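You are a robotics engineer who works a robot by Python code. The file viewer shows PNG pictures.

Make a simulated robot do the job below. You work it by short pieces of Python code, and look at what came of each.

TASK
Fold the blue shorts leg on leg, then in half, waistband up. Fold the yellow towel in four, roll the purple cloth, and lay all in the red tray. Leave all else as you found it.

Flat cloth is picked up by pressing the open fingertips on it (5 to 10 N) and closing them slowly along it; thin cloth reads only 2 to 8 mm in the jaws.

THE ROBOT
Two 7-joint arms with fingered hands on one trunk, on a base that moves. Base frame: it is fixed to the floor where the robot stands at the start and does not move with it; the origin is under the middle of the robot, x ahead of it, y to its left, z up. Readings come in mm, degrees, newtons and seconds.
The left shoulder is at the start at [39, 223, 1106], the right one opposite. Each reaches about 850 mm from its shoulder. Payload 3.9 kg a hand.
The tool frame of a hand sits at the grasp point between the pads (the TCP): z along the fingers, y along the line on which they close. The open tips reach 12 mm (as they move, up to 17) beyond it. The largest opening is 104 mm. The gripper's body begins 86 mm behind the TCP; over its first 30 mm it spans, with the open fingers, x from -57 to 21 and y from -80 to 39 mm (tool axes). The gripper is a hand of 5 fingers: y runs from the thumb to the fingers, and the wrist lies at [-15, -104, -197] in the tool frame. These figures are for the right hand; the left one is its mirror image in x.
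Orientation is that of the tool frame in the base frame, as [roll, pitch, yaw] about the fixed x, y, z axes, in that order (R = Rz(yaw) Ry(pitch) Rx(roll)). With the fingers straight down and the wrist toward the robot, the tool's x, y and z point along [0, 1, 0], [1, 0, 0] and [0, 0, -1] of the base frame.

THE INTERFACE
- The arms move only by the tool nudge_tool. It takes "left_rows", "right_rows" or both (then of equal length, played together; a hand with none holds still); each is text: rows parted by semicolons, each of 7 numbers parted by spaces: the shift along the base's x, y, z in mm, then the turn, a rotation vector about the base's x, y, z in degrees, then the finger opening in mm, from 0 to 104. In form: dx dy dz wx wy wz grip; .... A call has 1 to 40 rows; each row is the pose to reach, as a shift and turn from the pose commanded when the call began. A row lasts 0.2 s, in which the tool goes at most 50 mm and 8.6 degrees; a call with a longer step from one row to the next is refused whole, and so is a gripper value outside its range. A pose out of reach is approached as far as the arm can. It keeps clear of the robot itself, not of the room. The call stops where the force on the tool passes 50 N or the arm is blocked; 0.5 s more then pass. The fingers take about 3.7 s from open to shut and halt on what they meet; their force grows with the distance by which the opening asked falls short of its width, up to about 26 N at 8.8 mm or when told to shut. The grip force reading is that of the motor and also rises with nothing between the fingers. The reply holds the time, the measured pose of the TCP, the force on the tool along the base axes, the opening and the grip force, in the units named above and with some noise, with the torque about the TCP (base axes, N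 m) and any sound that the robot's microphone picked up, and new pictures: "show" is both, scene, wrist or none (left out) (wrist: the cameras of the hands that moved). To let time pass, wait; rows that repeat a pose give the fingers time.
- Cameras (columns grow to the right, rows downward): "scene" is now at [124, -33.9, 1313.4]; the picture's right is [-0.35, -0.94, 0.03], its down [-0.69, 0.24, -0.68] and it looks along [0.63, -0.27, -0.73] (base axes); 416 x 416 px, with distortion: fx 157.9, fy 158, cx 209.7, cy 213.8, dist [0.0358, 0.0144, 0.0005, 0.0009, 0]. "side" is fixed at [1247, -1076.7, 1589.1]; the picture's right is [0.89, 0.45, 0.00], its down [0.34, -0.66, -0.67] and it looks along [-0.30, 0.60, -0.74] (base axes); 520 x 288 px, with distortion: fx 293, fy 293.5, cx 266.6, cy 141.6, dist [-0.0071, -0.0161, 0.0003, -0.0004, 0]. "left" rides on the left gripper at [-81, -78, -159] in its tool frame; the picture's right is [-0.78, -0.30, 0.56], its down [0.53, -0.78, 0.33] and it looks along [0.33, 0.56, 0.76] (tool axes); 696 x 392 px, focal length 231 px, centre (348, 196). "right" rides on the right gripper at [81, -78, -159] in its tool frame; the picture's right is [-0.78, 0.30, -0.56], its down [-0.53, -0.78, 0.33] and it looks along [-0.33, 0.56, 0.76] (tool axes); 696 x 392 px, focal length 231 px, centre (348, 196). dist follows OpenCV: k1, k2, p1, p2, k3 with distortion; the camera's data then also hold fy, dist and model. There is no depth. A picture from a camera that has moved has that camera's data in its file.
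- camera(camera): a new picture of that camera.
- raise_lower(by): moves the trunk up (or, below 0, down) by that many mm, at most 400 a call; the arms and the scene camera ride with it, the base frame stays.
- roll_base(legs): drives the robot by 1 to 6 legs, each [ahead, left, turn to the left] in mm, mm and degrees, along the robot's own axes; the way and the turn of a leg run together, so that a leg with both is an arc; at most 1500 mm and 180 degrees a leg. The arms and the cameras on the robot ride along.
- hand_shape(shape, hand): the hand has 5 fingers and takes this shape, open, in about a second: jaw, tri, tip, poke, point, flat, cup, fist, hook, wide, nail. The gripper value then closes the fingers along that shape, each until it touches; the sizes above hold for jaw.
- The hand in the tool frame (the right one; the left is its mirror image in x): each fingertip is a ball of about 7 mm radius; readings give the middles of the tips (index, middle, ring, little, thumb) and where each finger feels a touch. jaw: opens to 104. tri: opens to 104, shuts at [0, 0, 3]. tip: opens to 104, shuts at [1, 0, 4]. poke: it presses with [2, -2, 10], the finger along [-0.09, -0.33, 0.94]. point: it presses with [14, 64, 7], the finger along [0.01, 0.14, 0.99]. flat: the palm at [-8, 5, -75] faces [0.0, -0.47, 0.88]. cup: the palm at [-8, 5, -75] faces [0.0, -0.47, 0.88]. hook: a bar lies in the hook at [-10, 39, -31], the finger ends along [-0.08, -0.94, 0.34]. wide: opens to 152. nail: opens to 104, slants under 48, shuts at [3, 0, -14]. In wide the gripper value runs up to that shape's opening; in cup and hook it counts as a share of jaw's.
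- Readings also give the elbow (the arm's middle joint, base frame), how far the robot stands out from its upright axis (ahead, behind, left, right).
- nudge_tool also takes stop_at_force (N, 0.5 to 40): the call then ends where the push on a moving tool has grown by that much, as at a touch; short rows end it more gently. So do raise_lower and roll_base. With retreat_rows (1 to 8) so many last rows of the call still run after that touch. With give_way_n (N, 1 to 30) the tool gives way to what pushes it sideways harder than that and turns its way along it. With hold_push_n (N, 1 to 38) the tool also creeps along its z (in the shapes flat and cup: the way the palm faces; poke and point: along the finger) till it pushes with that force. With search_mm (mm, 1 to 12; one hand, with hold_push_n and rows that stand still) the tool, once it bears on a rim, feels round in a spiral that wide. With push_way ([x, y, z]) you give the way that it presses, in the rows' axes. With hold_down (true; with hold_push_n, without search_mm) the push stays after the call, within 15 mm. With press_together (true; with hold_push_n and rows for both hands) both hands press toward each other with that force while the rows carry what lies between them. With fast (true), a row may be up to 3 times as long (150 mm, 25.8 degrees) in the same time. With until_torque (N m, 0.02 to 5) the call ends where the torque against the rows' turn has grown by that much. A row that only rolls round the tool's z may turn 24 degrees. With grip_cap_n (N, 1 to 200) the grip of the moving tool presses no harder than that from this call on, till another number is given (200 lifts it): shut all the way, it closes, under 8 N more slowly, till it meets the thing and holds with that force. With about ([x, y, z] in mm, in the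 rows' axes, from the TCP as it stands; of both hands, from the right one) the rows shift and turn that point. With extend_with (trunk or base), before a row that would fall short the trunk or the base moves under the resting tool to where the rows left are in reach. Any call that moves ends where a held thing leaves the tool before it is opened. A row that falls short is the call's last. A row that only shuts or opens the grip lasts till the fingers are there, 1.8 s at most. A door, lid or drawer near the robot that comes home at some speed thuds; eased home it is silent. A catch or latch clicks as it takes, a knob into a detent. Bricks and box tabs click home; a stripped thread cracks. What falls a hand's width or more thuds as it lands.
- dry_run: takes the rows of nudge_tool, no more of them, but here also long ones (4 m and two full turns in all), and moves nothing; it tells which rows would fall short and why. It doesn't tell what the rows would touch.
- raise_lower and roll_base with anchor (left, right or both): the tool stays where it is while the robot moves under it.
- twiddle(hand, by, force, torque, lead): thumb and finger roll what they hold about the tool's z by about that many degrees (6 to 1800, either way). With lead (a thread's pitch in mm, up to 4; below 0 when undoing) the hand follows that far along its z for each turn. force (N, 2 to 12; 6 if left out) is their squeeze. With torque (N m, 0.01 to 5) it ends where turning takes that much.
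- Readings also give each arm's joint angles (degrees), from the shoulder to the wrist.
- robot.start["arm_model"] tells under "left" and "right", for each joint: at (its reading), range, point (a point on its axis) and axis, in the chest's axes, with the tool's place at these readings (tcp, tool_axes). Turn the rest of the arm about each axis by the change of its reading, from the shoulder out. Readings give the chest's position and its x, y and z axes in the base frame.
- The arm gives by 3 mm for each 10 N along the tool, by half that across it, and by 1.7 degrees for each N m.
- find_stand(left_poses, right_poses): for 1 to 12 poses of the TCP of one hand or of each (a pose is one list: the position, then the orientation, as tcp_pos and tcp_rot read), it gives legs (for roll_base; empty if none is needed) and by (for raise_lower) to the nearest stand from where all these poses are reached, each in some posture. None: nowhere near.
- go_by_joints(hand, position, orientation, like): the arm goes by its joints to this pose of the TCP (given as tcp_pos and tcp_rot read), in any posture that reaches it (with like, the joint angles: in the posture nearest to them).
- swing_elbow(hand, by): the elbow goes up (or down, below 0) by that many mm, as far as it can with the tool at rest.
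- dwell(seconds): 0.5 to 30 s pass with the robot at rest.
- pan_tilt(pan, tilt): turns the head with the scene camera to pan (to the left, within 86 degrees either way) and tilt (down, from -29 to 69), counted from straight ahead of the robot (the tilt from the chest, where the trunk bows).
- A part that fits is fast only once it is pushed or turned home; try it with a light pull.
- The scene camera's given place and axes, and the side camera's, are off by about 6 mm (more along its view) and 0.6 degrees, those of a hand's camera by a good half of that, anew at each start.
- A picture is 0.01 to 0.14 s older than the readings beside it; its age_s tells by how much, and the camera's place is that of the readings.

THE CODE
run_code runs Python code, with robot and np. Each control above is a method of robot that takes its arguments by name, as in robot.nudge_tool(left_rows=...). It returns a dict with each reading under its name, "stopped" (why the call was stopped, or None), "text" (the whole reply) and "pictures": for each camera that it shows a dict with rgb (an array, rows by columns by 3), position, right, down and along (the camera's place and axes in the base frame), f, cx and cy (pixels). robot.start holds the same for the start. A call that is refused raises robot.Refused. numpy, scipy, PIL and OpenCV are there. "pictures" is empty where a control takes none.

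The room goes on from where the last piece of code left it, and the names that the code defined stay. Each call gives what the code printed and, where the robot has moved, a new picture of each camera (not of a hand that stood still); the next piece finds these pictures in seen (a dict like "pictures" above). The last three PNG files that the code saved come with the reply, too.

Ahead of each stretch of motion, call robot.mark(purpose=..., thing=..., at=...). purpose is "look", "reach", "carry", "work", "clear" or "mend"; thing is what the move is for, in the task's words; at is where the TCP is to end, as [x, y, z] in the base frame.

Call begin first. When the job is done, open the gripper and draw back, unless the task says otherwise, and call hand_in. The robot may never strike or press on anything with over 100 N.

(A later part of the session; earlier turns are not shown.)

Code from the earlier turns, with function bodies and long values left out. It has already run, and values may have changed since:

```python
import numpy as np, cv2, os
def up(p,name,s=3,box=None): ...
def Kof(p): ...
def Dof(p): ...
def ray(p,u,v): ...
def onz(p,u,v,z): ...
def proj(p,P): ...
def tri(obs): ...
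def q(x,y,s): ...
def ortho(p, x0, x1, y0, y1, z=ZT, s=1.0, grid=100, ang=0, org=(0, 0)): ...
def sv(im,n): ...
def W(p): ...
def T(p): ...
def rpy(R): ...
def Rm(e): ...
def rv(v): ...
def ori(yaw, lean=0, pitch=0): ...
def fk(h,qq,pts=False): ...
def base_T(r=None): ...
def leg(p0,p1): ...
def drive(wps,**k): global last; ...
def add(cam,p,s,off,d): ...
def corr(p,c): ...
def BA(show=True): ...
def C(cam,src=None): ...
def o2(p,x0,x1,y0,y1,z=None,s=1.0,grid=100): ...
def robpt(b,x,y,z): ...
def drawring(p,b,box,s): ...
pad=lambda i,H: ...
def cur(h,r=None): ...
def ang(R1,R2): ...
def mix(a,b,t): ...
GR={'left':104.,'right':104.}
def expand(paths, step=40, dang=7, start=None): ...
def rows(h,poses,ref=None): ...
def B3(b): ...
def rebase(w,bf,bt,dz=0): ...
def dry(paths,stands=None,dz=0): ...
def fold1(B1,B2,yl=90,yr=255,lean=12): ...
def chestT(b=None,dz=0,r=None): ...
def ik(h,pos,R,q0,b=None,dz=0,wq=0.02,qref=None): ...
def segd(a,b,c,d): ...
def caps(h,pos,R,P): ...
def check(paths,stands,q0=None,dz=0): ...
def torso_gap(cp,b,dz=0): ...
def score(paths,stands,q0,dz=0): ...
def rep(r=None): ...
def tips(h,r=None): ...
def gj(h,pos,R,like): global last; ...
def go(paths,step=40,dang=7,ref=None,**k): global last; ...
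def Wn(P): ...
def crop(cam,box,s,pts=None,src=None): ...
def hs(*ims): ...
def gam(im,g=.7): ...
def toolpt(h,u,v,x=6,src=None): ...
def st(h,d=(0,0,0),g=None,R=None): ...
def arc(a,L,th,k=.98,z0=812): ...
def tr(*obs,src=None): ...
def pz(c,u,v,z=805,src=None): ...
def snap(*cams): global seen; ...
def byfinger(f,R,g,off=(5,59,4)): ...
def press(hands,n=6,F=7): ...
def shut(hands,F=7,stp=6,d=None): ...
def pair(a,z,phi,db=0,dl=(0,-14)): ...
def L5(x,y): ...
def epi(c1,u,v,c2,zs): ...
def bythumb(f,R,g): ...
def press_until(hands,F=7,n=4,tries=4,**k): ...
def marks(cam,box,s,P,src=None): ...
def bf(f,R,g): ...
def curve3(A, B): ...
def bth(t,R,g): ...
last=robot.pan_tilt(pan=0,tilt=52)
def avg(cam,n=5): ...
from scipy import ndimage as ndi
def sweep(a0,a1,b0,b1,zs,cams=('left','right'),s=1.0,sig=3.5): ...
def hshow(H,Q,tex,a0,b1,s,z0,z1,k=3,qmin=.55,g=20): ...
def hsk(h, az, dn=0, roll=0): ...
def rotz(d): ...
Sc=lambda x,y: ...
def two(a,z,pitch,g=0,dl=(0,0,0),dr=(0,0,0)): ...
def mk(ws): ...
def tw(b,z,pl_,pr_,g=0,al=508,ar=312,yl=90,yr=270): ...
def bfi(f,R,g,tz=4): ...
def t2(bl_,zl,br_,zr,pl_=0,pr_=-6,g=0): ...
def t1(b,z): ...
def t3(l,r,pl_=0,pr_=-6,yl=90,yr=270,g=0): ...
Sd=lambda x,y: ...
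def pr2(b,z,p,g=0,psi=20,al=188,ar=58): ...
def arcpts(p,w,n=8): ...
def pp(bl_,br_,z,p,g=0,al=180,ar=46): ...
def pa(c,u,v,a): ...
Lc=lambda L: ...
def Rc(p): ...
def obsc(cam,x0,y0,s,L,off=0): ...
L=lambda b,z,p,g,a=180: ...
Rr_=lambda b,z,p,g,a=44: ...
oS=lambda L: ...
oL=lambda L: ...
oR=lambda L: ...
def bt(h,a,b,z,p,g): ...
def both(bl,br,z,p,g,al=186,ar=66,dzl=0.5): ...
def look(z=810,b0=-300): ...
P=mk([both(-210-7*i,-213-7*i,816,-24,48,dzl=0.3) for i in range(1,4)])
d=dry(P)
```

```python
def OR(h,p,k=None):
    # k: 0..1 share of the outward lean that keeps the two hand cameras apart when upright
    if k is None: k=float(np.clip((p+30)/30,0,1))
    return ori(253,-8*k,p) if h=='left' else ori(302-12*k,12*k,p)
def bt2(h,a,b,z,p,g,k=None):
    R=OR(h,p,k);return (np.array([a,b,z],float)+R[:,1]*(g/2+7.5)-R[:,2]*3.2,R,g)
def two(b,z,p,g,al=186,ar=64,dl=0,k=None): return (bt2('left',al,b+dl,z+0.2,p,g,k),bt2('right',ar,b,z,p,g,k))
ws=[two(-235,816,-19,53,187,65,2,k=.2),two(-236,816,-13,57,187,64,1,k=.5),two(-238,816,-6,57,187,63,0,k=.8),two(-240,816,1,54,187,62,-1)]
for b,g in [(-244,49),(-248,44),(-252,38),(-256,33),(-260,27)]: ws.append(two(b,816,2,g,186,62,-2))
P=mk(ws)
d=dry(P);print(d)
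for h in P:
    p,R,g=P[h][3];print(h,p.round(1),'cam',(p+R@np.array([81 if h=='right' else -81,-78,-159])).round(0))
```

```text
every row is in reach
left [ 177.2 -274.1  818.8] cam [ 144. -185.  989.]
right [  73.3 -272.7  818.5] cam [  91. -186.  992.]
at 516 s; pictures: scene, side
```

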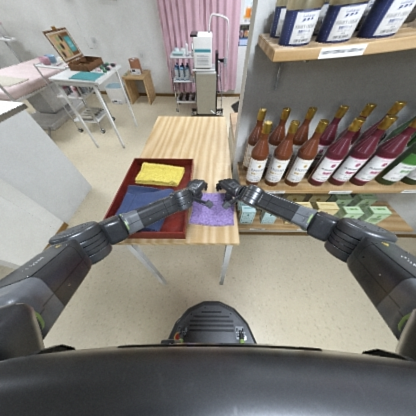

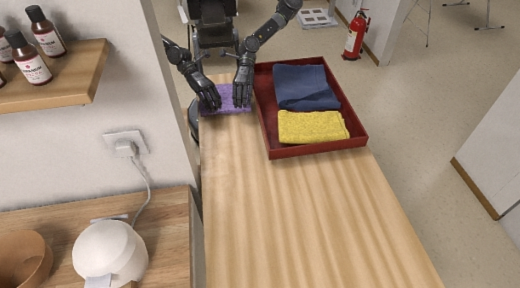

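```python
robot.mark(purpose='work',thing='purple cloth',at=W(ws[-1][0][0]).tolist())
go(mk(ws[:4]));rep();print(tips('left'),tips('right'))
look(812,-330)
```

```text
t 517.7 stopped: None base [119.9 378.2 -88.9] chest z 1215.2
left [ 177.4 -274.7  818.7] y [-0.29 -0.96 -0.02] z [-0.13  0.06 -0.99] F [0.3 0.4 0.2] w 53.3 gf 0.1 q [68, 11, -82, 45, 66, -40, 22]
right [  73.  -273.6  818.7] y [ 0.35 -0.94 -0.02] z [ 0.19  0.09 -0.98] F [-0.1  0.4  0.2] w 54.8 gf 0.1 q [69, 14, -86, 45, 79, -37, 15]
  * left joints allow a turn about the tool's z of : [10.0, -60.0]
  * right joints allow a turn about the tool's z of : [60.0, 0.0]
[[ 161.5 -305.3  815.2]
 [ 177.5 -310.2  812.6]
 [ 194.1 -314.9  814.1]
 [ 210.  -322.3  824.1]
 [ 186.7 -241.3  815.9]] [[  91.5 -303.4  815.5]
 [  76.  -308.9  812.2]
 [  60.6 -314.8  811.4]
 [  44.2 -323.6  820.2]
 [  61.4 -240.7  816.6]]
at 518 s; pictures: scene, right, left, side, a.png, b.png
```

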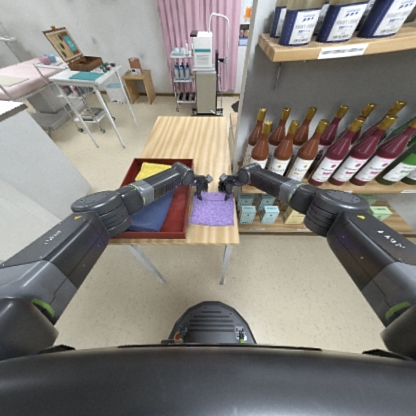

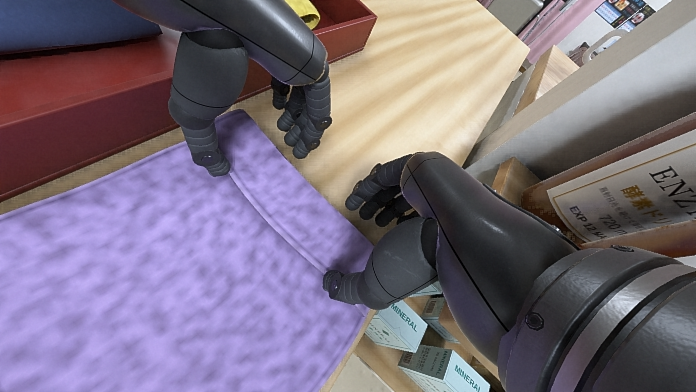

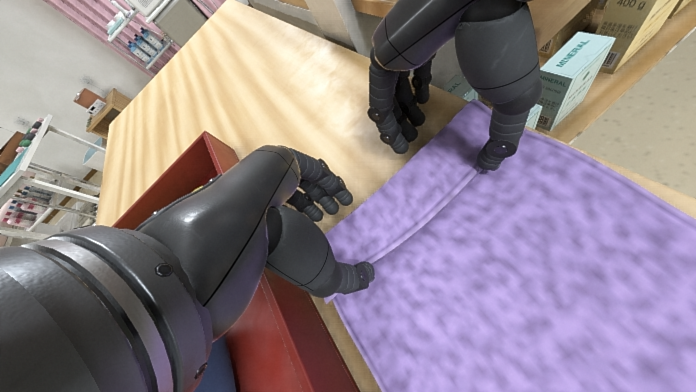

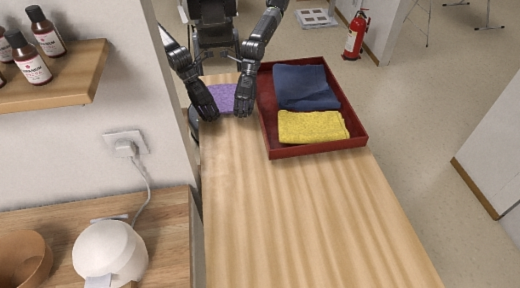

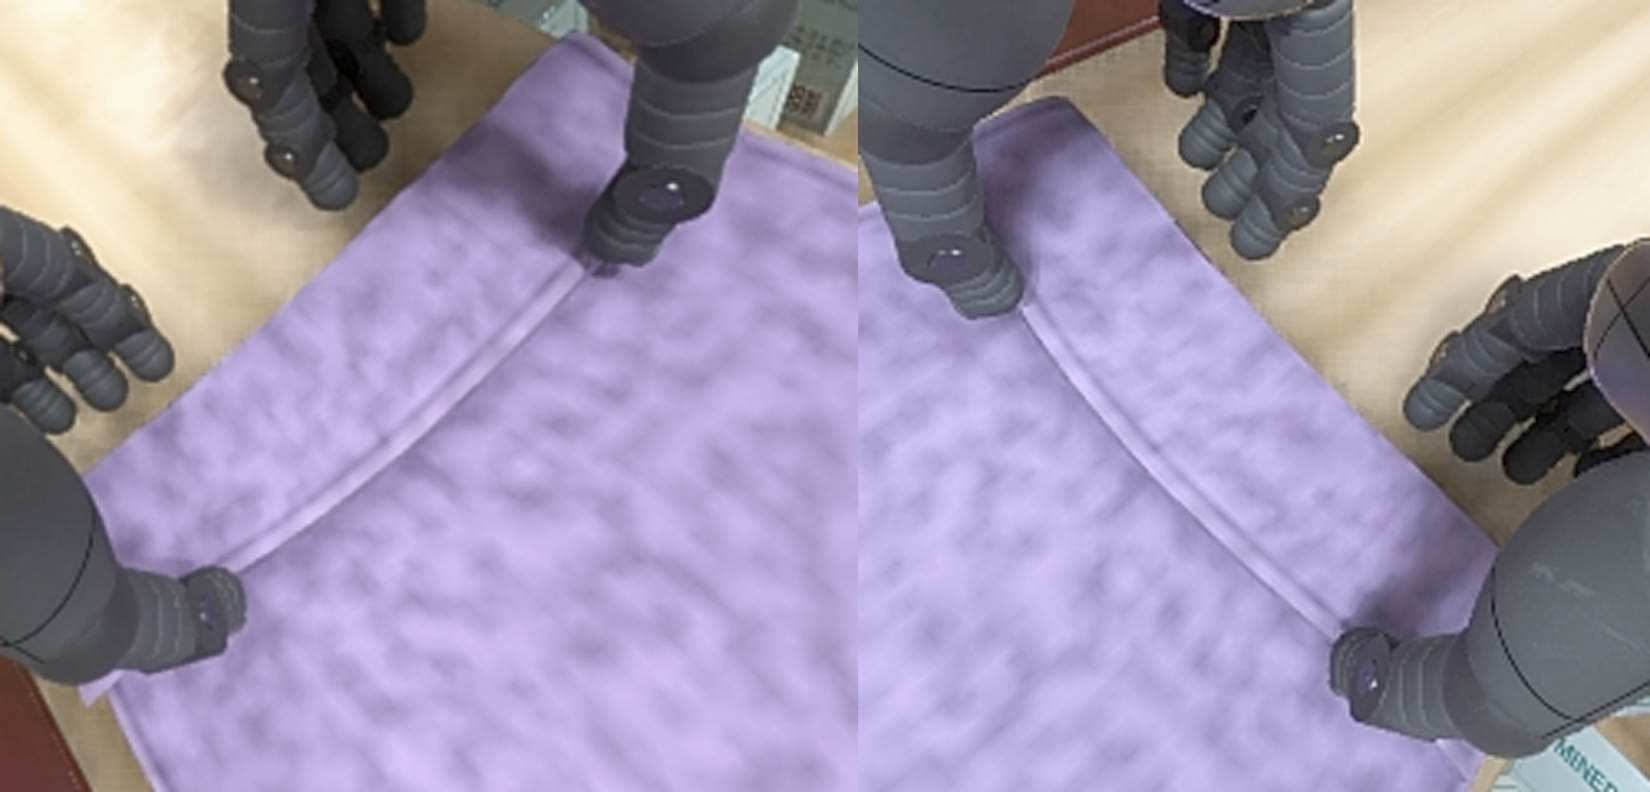

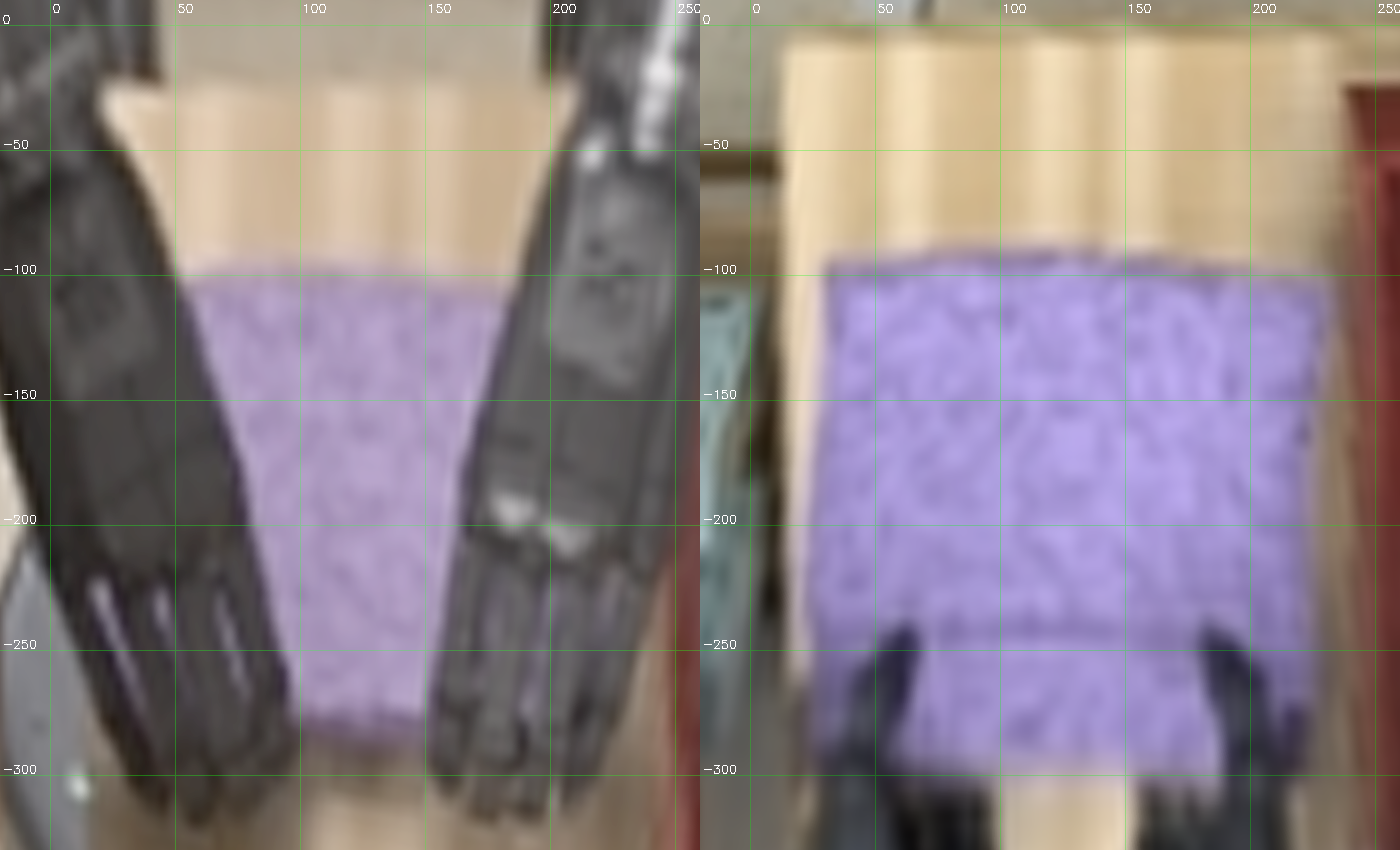

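```python
ws=[two(b,814.8,1.5,g,186,62,-2) for b,g in [(-244,49),(-248,44),(-252,38),(-256,33),(-260,27),(-260,27)]]
go(mk(ws));rep();print(tips('left'),tips('right'))
look(815,-330)
H,Q,tex=sweep(10,240,-315,-215,np.arange(798,845,1.0),s=1.0,sig=4)
sv(hshow(H,Q,tex,10,-215,1.0,798,835,k=4,qmin=.4,g=10),'c.png')
```

```text
t 520.4 stopped: stopped in row 6 (left hand): the held thing left the tool; the commanded pose is now the measured one base [119.9 378.2 -88.9] chest z 1215.2
left [ 179.1 -281.4  818. ] y [-0.3  -0.95 -0.02] z [-0.13  0.06 -0.99] F [0.3 0.3 0.2] w 22.9 gf 0.0 q [68, 9, -81, 41, 69, -40, 18]
right [  69.1 -279.7  816.7] y [ 0.35 -0.94 -0.03] z [ 0.18  0.1  -0.98] F [0.  0.2 0.1] w 18.1 gf 0.5 q [69, 12, -84, 41, 81, -38, 11]
  * left joints allow a turn about the tool's z of : [10.0, -50.0]
  * right joints allow a turn about the tool's z of : [60.0, 0.0]
  * stopped in row 6 (left hand) : the held thing left the tool; the commanded pose is now the measured one
[[ 167.8 -298.8  814.9]
 [ 183.1 -303.5  813.1]
 [ 198.7 -307.4  813.6]
 [ 215.4 -315.2  824. ]
 [ 184.9 -262.2  815.1]] [[  81.7 -293.5  812.7]
 [  65.2 -297.6  811. ]
 [  47.7 -299.2  810.9]
 [  33.  -307.4  819.3]
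 [  63.4 -264.1  815.6]]
at 521 s; pictures: scene, right, left, side, a.png, b.png, c.png
```

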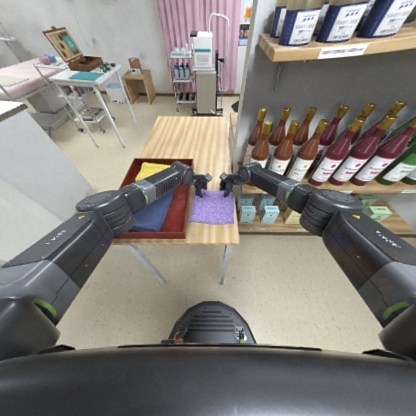

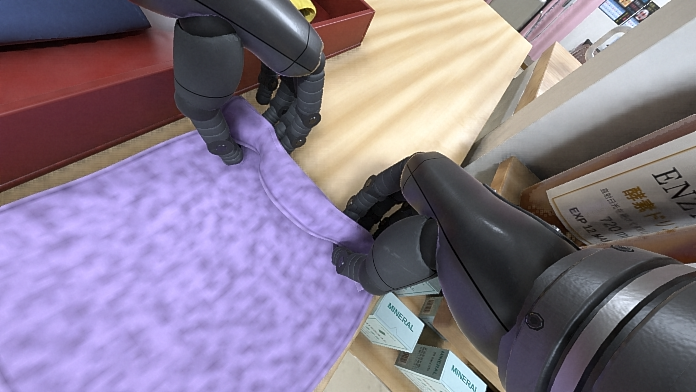

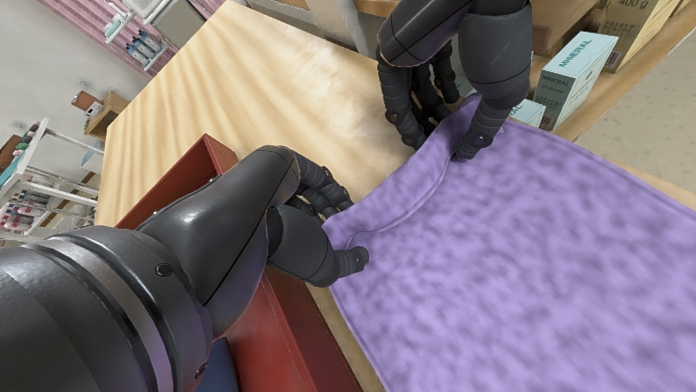

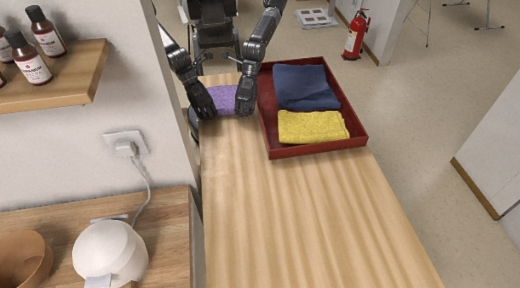

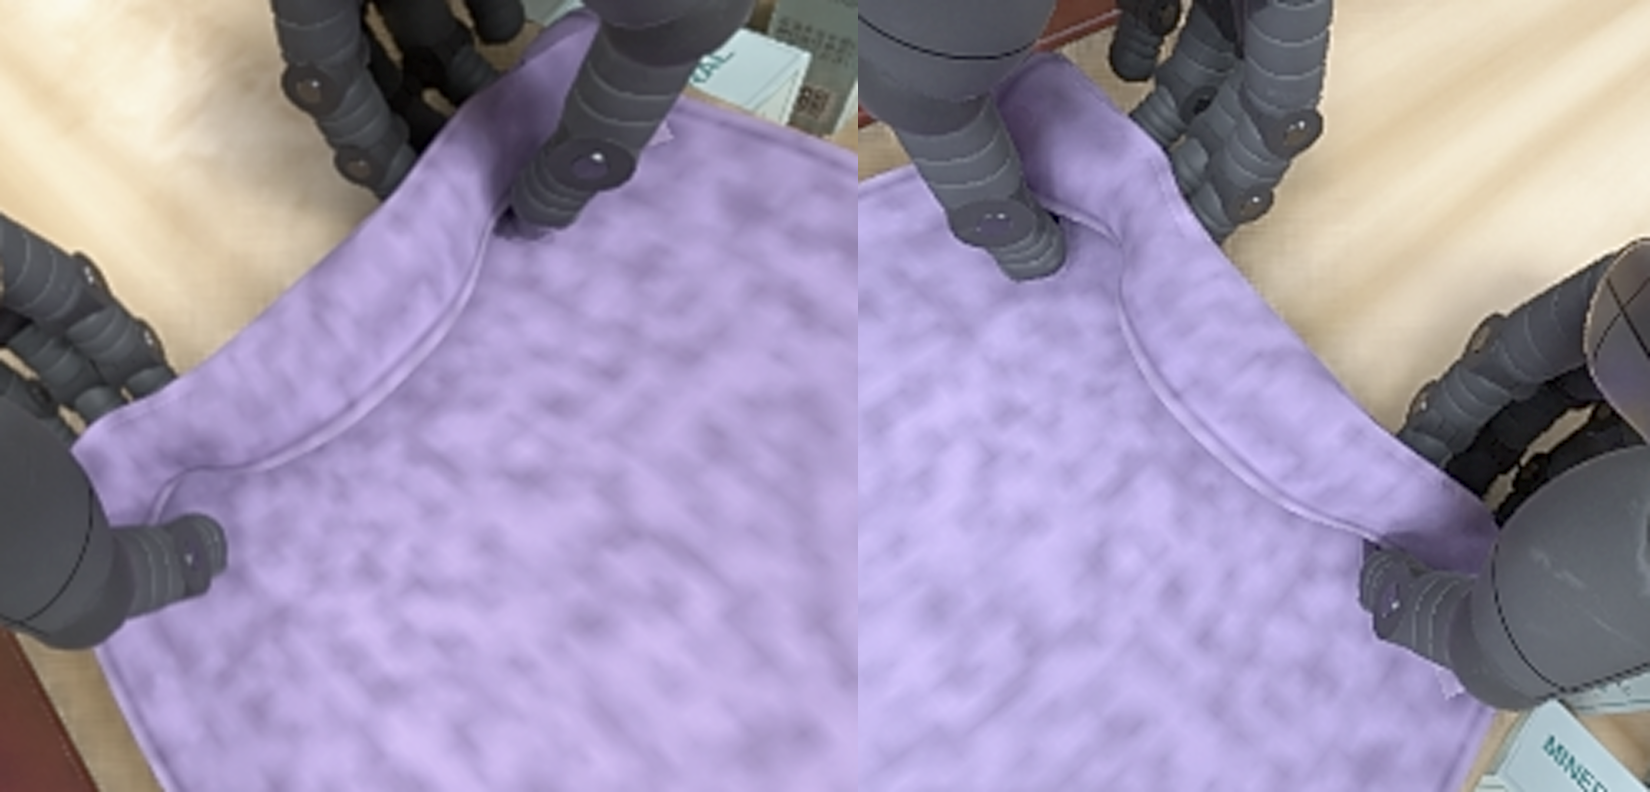

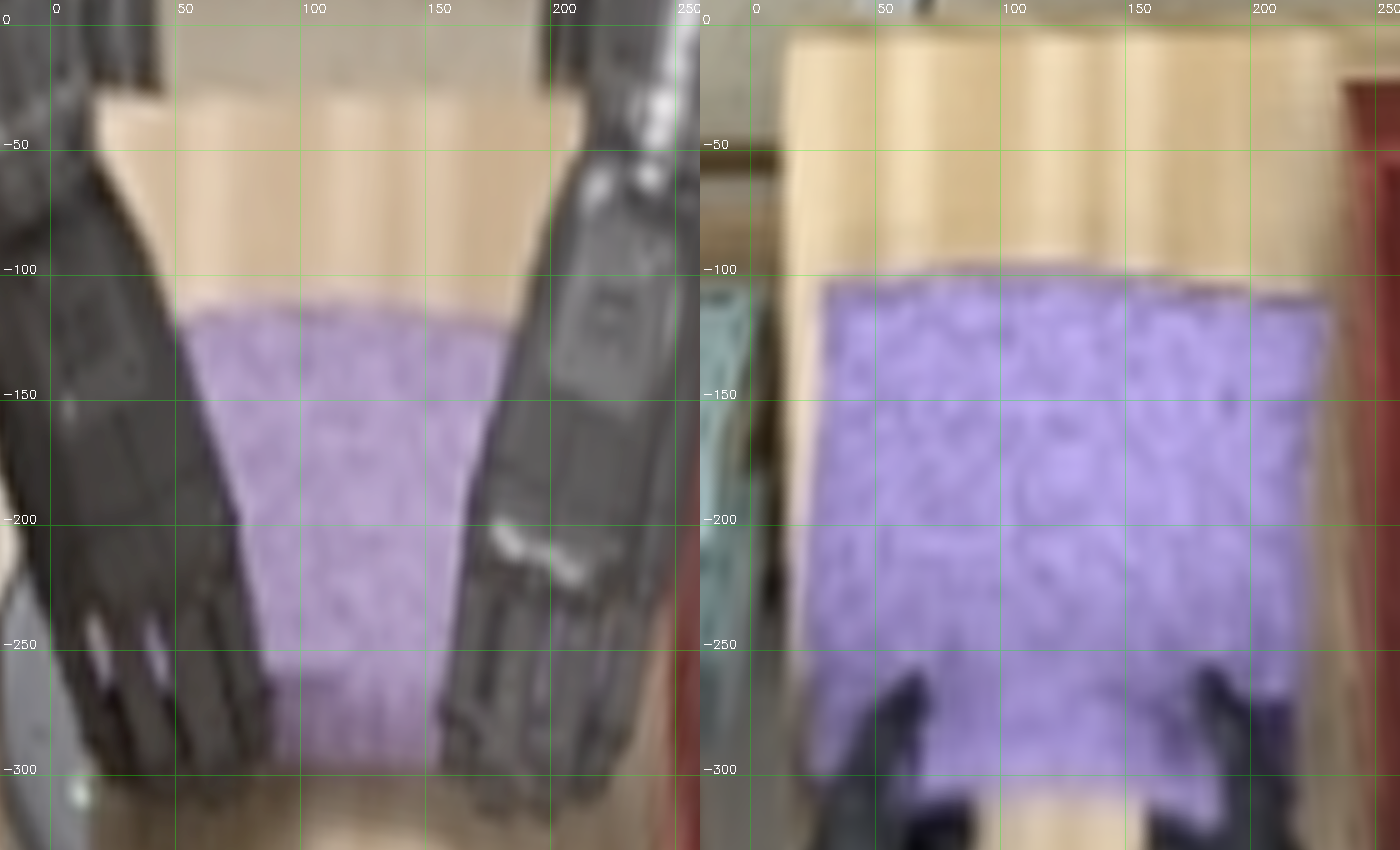

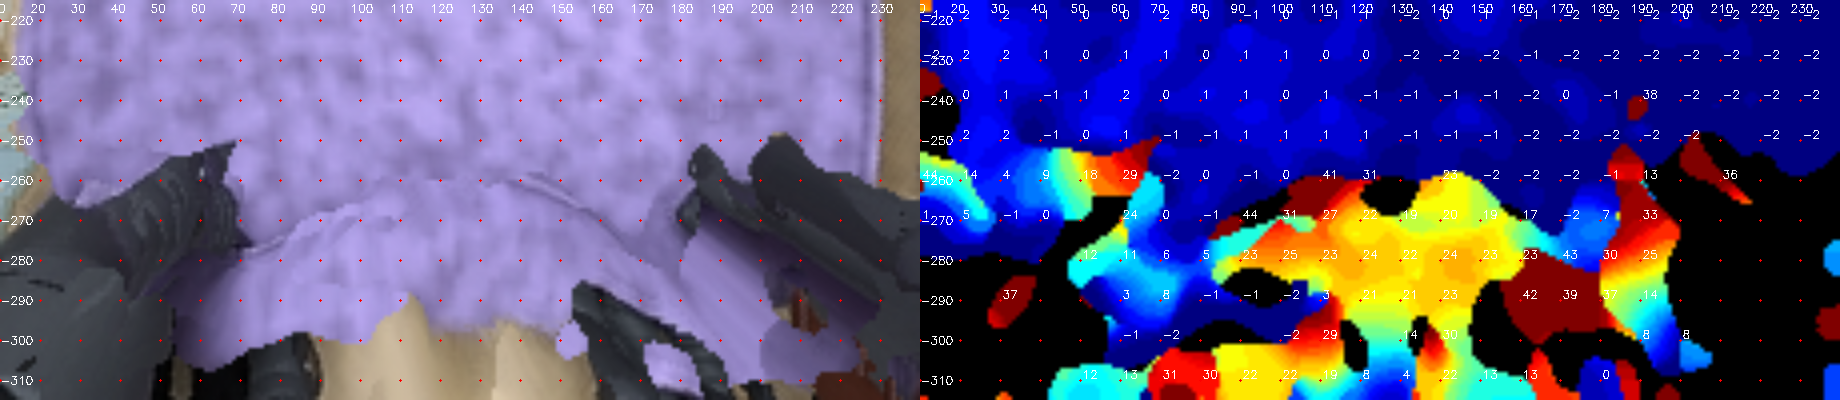

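```python
GR['left']=23;GR['right']=18
dd=lambda f:(0,-4*f,-1.5*f)
go({'left':[st('left',dd(f),g) for f,g in [(.25,17),(.5,12),(.75,7),(1,0),(1,0),(1,0)]],'right':[st('right',dd(f),g) for f,g in [(.25,14),(.5,10),(.75,7),(1,0),(1,0),(1,0)]]},grip_cap_n=10)
rep();print(tips('left'),tips('right'))
avg('left',3);avg('right',3)
sv(hs(gam(crop('left',(300,70,560,310),3.3),0.8),gam(crop('right',(180,80,420,320),3.3),0.7)),'a.png')
```

```text
t 522.3 stopped: None base [119.9 378.2 -88.9] chest z 1215.2
left [ 178.8 -285.9  817.1] y [-0.3  -0.95 -0.02] z [-0.13  0.06 -0.99] F [0.  0.4 1.2] w 0.0 gf 9.8 q [68, 8, -80, 38, 70, -39, 15]
right [  69.2 -283.3  815.4] y [ 0.35 -0.94 -0.03] z [ 0.18  0.1  -0.98] F [0.3 0.1 0.4] w 10.7 gf 9.6 q [69, 11, -84, 38, 82, -38, 9]
  * left_mean force : [-0.02, 0.23, 0.93]
  * right_mean force : [0.05, 0.25, 0.3]
  * left joints allow a turn about the tool's z of : [10.0, -50.0]
  * right joints allow a turn about the tool's z of : [60.0, 0.0]
[[ 171.  -289.7  812.2]
 [ 188.3 -293.4  810.7]
 [ 204.8 -294.1  812.4]
 [ 219.8 -301.1  822.5]
 [ 182.2 -273.6  812.5]] [[  78.9 -291.7  813.5]
 [  63.  -295.1  810.2]
 [  46.2 -300.4  809.6]
 [  30.1 -306.6  818.2]
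 [  68.3 -276.7  814.7]]
at 522 s; pictures: scene, right, left, side, a.png
```

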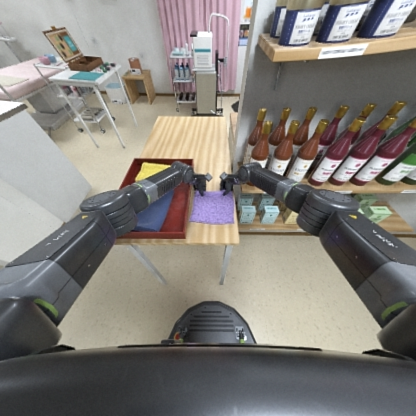

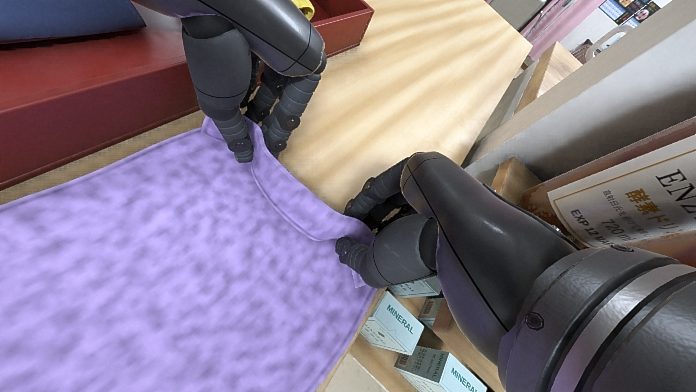

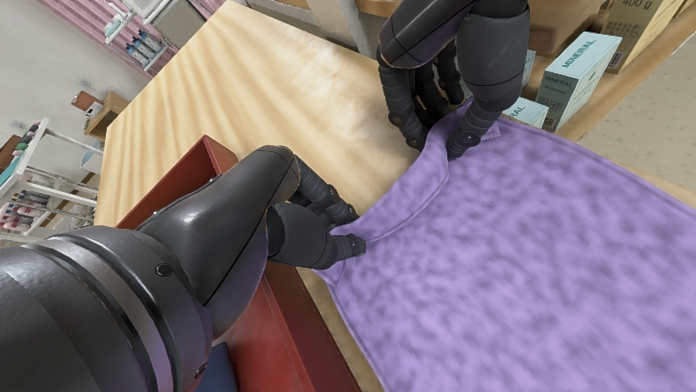

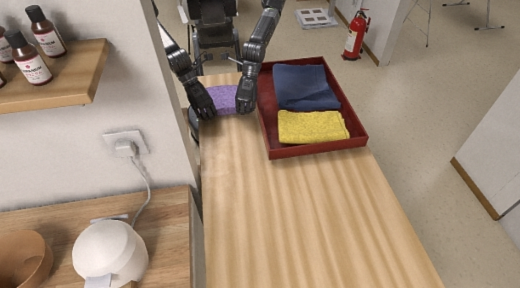

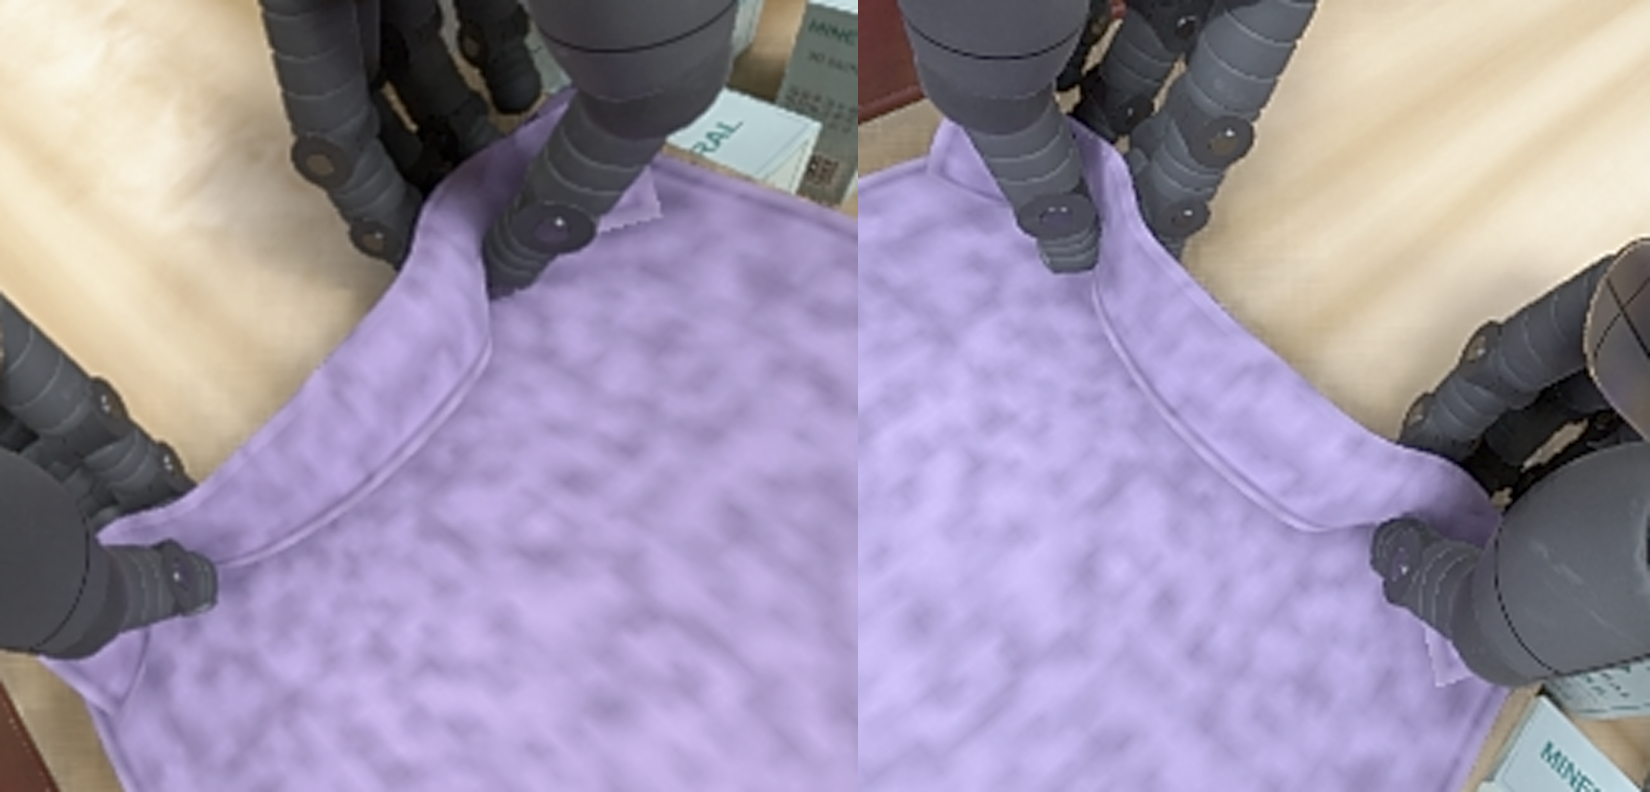

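```python
def tc(b,z,p,g=0,al=180,ar=67,dl=-2,k=None): return ((np.array([al,b+dl,z],float),OR('left',p,k),g),(np.array([ar,b,z],float),OR('right',p,k),g))
robot.mark(purpose='work',thing='purple cloth',at=W([180,-232,826]).tolist())
GR['left']=GR['right']=0
P=mk([tc(-283,826,-6,0,179,69,k=.9),tc(-281,835,-14,0,179,68,k=.75),tc(-276,841,-22,0,180,67,k=.55),tc(-267,842,-30,0,180,66,k=.35),tc(-256,838,-36,0,180,65,k=.2)])
d=dry(P);print(d)
if 'every row' in d:
    go(P);rep();print(tips('left'),tips('right'))
    look(815,-330)
```

```text
every row is in reach
t 524.7 stopped: None base [119.9 378.2 -88.9] chest z 1214.5
left [ 179.5 -257.   838. ] y [-0.22 -0.78  0.59] z [-0.2  -0.55 -0.81] F [-1.3  0.6  0.6] w 0.0 gf 9.5 q [42, 21, -61, 75, -20, -27, 72]
right [  65.4 -254.9  837.9] y [ 0.38 -0.72  0.58] z [ 0.32 -0.49 -0.81] F [ 2.1  0.3 -0.6] w 9.2 gf 9.6 q [42, 26, -59, 73, 4, -12, 48]
  * left joints allow a turn about the tool's z of : [140.0, -100.0]
  * right joints allow a turn about the tool's z of : [70.0, -110.0]
[[ 170.4 -262.9  838.5]
 [ 188.7 -267.9  835.9]
 [ 205.7 -265.8  836.8]
 [ 221.8 -264.9  847.5]
 [ 180.6 -252.4  829.7]] [[  76.5 -262.9  842.6]
 [  61.1 -270.   840.7]
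 [  44.4 -272.9  841.6]
 [  27.6 -276.4  850.7]
 [  65.2 -251.7  834.6]]
at 525 s; pictures: scene, right, left, side, a.png, b.png
```

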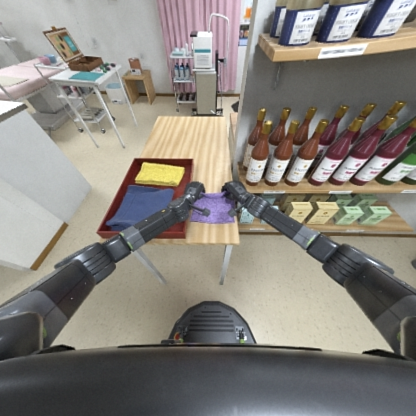

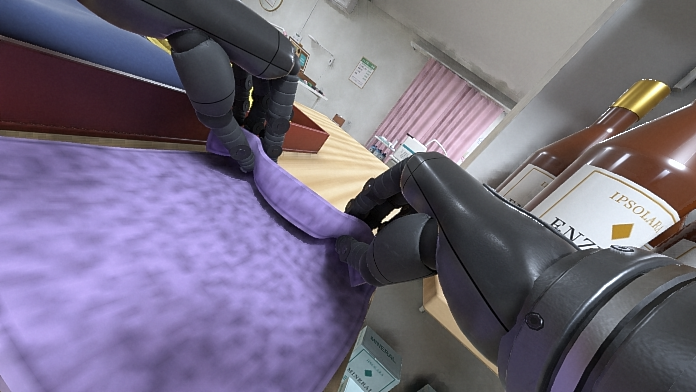

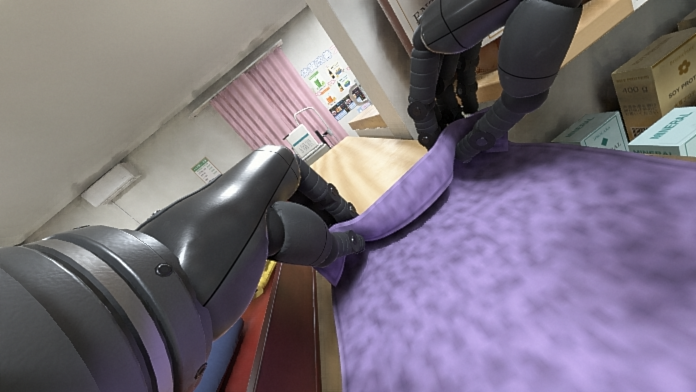

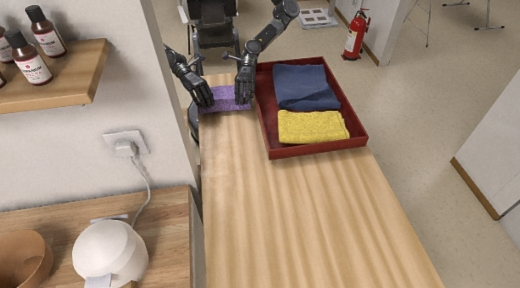

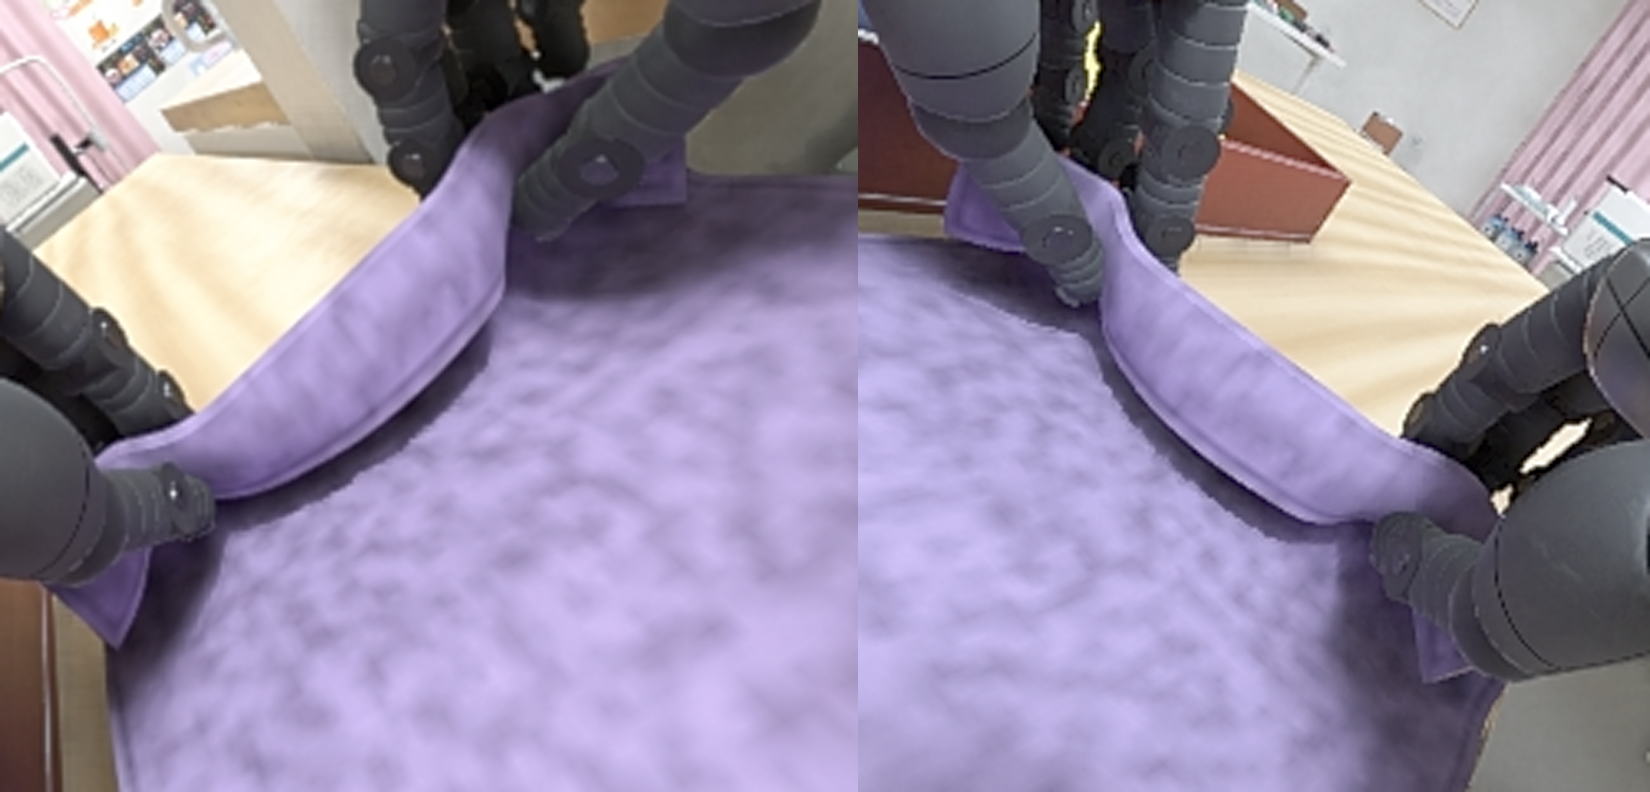

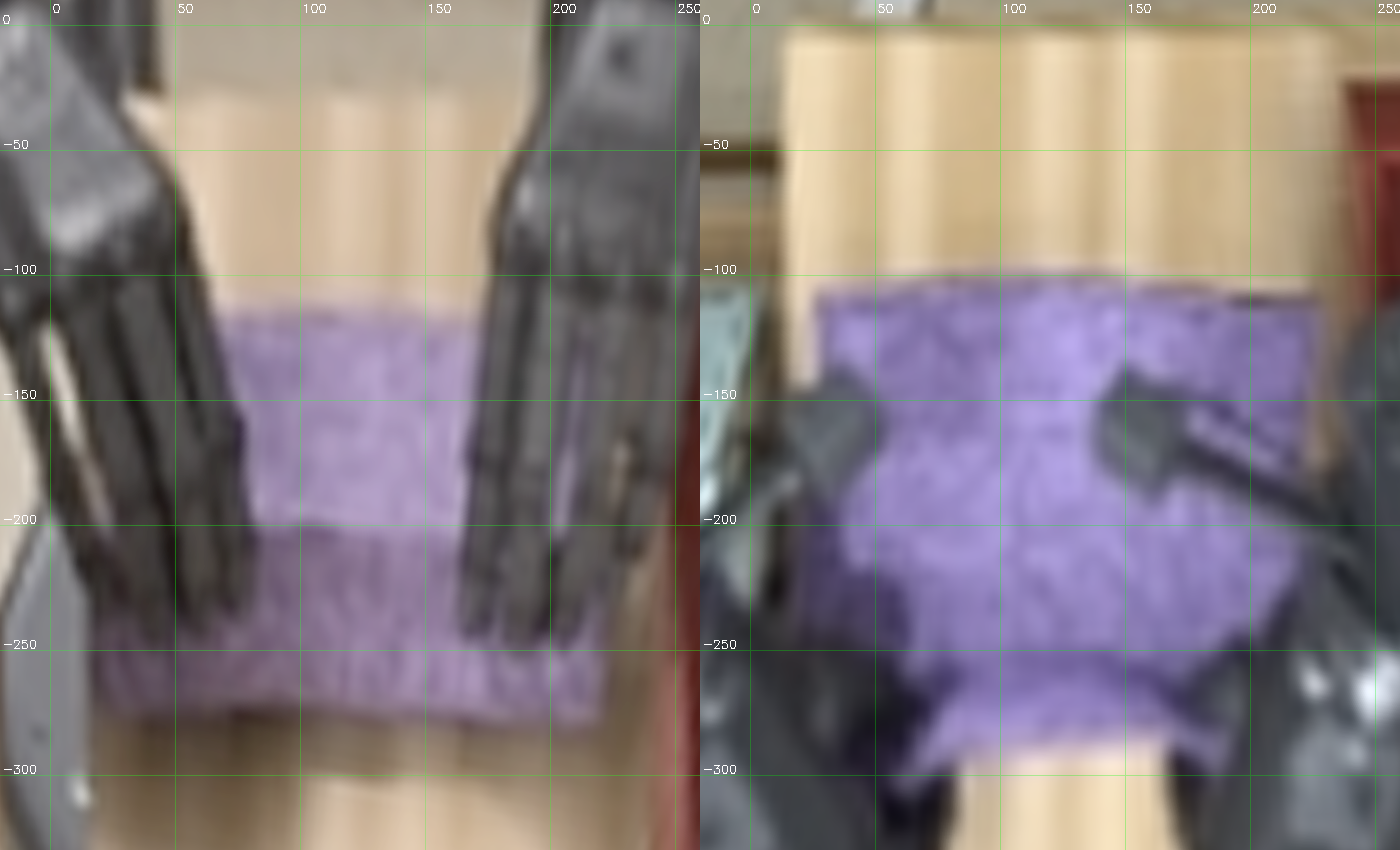

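```python
oL=lambda L:obsc('left',300,90,3.3,L);oR=lambda L:obsc('right',180,80,3.3,L,858)
print('left corner',tr(oL([(120,648)])[0],oR([(946,232)])[0]))
print('right corner',tr(oL([(686,203)])[0],oR([(1424,682)])[0]))
# sweep along b (vertical planes) to find the flap's front face
def sweepb(a0,a1,z0,z1,bs,s=2,sig=3):
    A,Z=np.meshgrid(np.arange(a0,a1,1/s),np.arange(z1,z0,-1/s));sc=[];ims=[]
    P=[C('left'),C('right')]
    for b in bs:
        X=Wn(np.stack([A.ravel(),np.full(A.size,b),Z.ravel()],1))
        I=[]
        for p in P:
            u=proj(p,X).astype(np.float32);I.append(cv2.remap(np.ascontiguousarray(p['rgb']),u[:,0].reshape(A.shape),u[:,1].reshape(A.shape),cv2.INTER_LINEAR))
        ims.append(I)
        G=[np.log(i[...,:2].astype(float).mean(2)+8) for i in I]
        G=[ndi.gaussian_filter(g,0.8*s)-ndi.gaussian_filter(g,4*s) for g in G]
        f=lambda x:ndi.gaussian_filter(x,(sig*s,2.5*sig*s))
        sc.append(f(G[0]*G[1])/np.sqrt(f(G[0]**2)*f(G[1]**2)+1e-9))
    return np.array(sc),ims
bs=np.arange(-275,-215,1.);sc,ims=sweepb(70,180,800,865,bs)
for a in (100,120,140,155):
    print(a,[(z,int(bs[sc[:,(865-z)*2,(a-70)*2].argmax()]),round(float(sc[:,(865-z)*2,(a-70)*2].max()),2)) for z in range(815,860,5)])
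k=list(bs).index(-240)
sv(cv2.resize(np.hstack(ims[k]),None,fx=3,fy=3),'a.png')
```

```text
left corner (array([ 213.8, -244.3,  814.6]), [1.0, 1.0])
right corner (array([  36. , -248.4,  814. ]), [0.9, 0.9])
100 [(815, -270, 0.76), (820, -267, 0.69), (825, -266, 0.68), (830, -250, 0.49), (835, -268, 0.46), (840, -249, 0.45), (845, -248, 0.51), (850, -270, 0.62), (855, -269, 0.81)]
120 [(815, -228, 0.64), (820, -222, 0.65), (825, -216, 0.71), (830, -216, 0.49), (835, -247, 0.5), (840, -247, 0.62), (845, -252, 0.62), (850, -273, 0.38), (855, -260, 0.26)]
140 [(815, -233, 0.81), (820, -229, 0.78), (825, -231, 0.68), (830, -247, 0.62), (835, -246, 0.61), (840, -245, 0.52), (845, -275, 0.57), (850, -268, 0.7), (855, -266, 0.42)]
155 [(815, -240, 0.74), (820, -240, 0.58), (825, -255, 0.68), (830, -252, 0.49), (835, -248, 0.58), (840, -244, 0.7), (845, -270, 0.57), (850, -268, 0.79), (855, -266, 0.48)]
at 525 s; pictures: a.png
```

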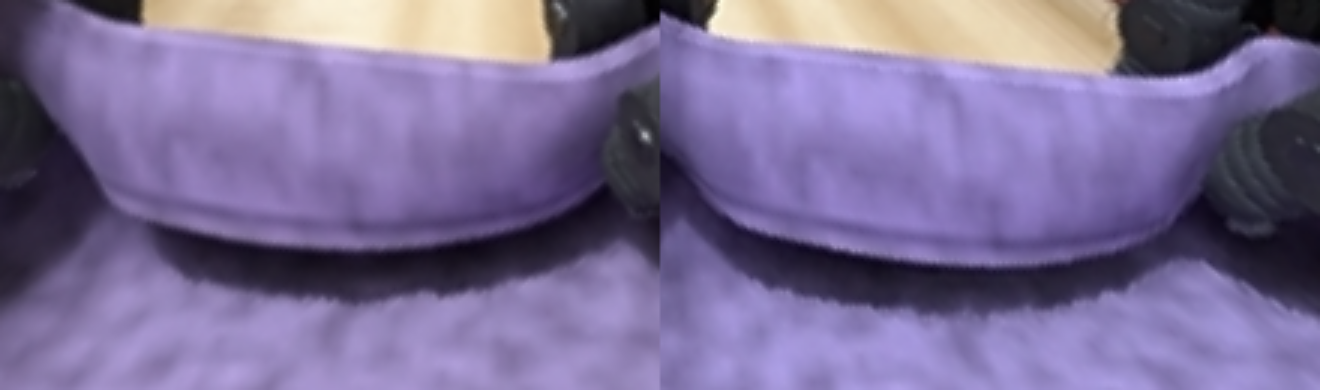

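```python
P=mk([tc(-254,830,-38,0,179,66,k=.1),tc(-247,826,-39,0,179,66,k=0),tc(-238,825,-39,0,179,66,k=0),tc(-229,824,-39,0,179,66,k=0)])
for w in P['left']: w[0][2]+=1
for w in P['right']: w[0][2]-=2
d=dry(P);print(d)
if 'every row' in d:
    go(P,stop_at_force=5);rep();print(tips('left'),tips('right'))
    look(815,-330)
    oL=lambda L:obsc('left',300,90,3.3,L);oR=lambda L:obsc('right',180,80,3.3,L,858)
    bs=np.arange(-250,-195,1.);sc,ims=sweepb(70,180,800,850,bs)
    for a in (100,120,140,155):
        print(a,[(z,int(bs[sc[:,(850-z)*2,(a-70)*2].argmax()]),round(float(sc[:,(850-z)*2,(a-70)*2].max()),2)) for z in range(810,845,5)])
    sv(cv2.resize(np.hstack(ims[list(bs).index(-222)]),None,fx=3,fy=3),'c.png')
```

```text
every row is in reach
t 526.8 stopped: None base [119.9 378.2 -88.9] chest z 1214.5
left [ 179.6 -231.2  824.9] y [-0.23 -0.74  0.63] z [-0.18 -0.6  -0.78] F [-1.8  0.3  0.2] w 0.0 gf 9.2 q [34, 21, -56, 79, -31, -27, 74]
right [  65.5 -230.1  822.4] y [ 0.41 -0.66  0.63] z [ 0.34 -0.54 -0.77] F [ 1.7  0.4 -0.1] w 8.5 gf 9.4 q [34, 26, -53, 76, -3, -8, 45]
  * left joints allow a turn about the tool's z of : [310.0, -80.0]
  * right joints allow a turn about the tool's z of : [50.0, -290.0]
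[[ 170.5 -237.1  825.6]
 [ 188.8 -242.2  823.5]
 [ 205.8 -239.9  824.6]
 [ 221.7 -238.3  835.4]
 [ 180.3 -226.4  816.6]] [[  78.1 -236.3  826.6]
 [  62.1 -244.9  824.8]
 [  45.2 -248.5  825.4]
 [  27.7 -250.2  835.9]
 [  64.6 -226.6  817.6]]
100 [(810, -203, 0.55), (815, -209, 0.63), (820, -202, 0.61), (825, -238, 0.46), (830, -221, 0.49), (835, -241, 0.72), (840, -240, 0.89)]
120 [(810, -227, 0.74), (815, -218, 0.73), (820, -208, 0.74), (825, -198, 0.74), (830, -225, 0.63), (835, -250, 0.61), (840, -236, 0.38)]
140 [(810, -229, 0.74), (815, -221, 0.77), (820, -209, 0.79), (825, -199, 0.78), (830, -196, 0.68), (835, -242, 0.73), (840, -239, 0.54)]
155 [(810, -230, 0.77), (815, -221, 0.73), (820, -219, 0.65), (825, -219, 0.72), (830, -197, 0.33), (835, -241, 0.72), (840, -240, 0.63)]
at 527 s; pictures: scene, right, left, side, a.png, b.png, c.png
```

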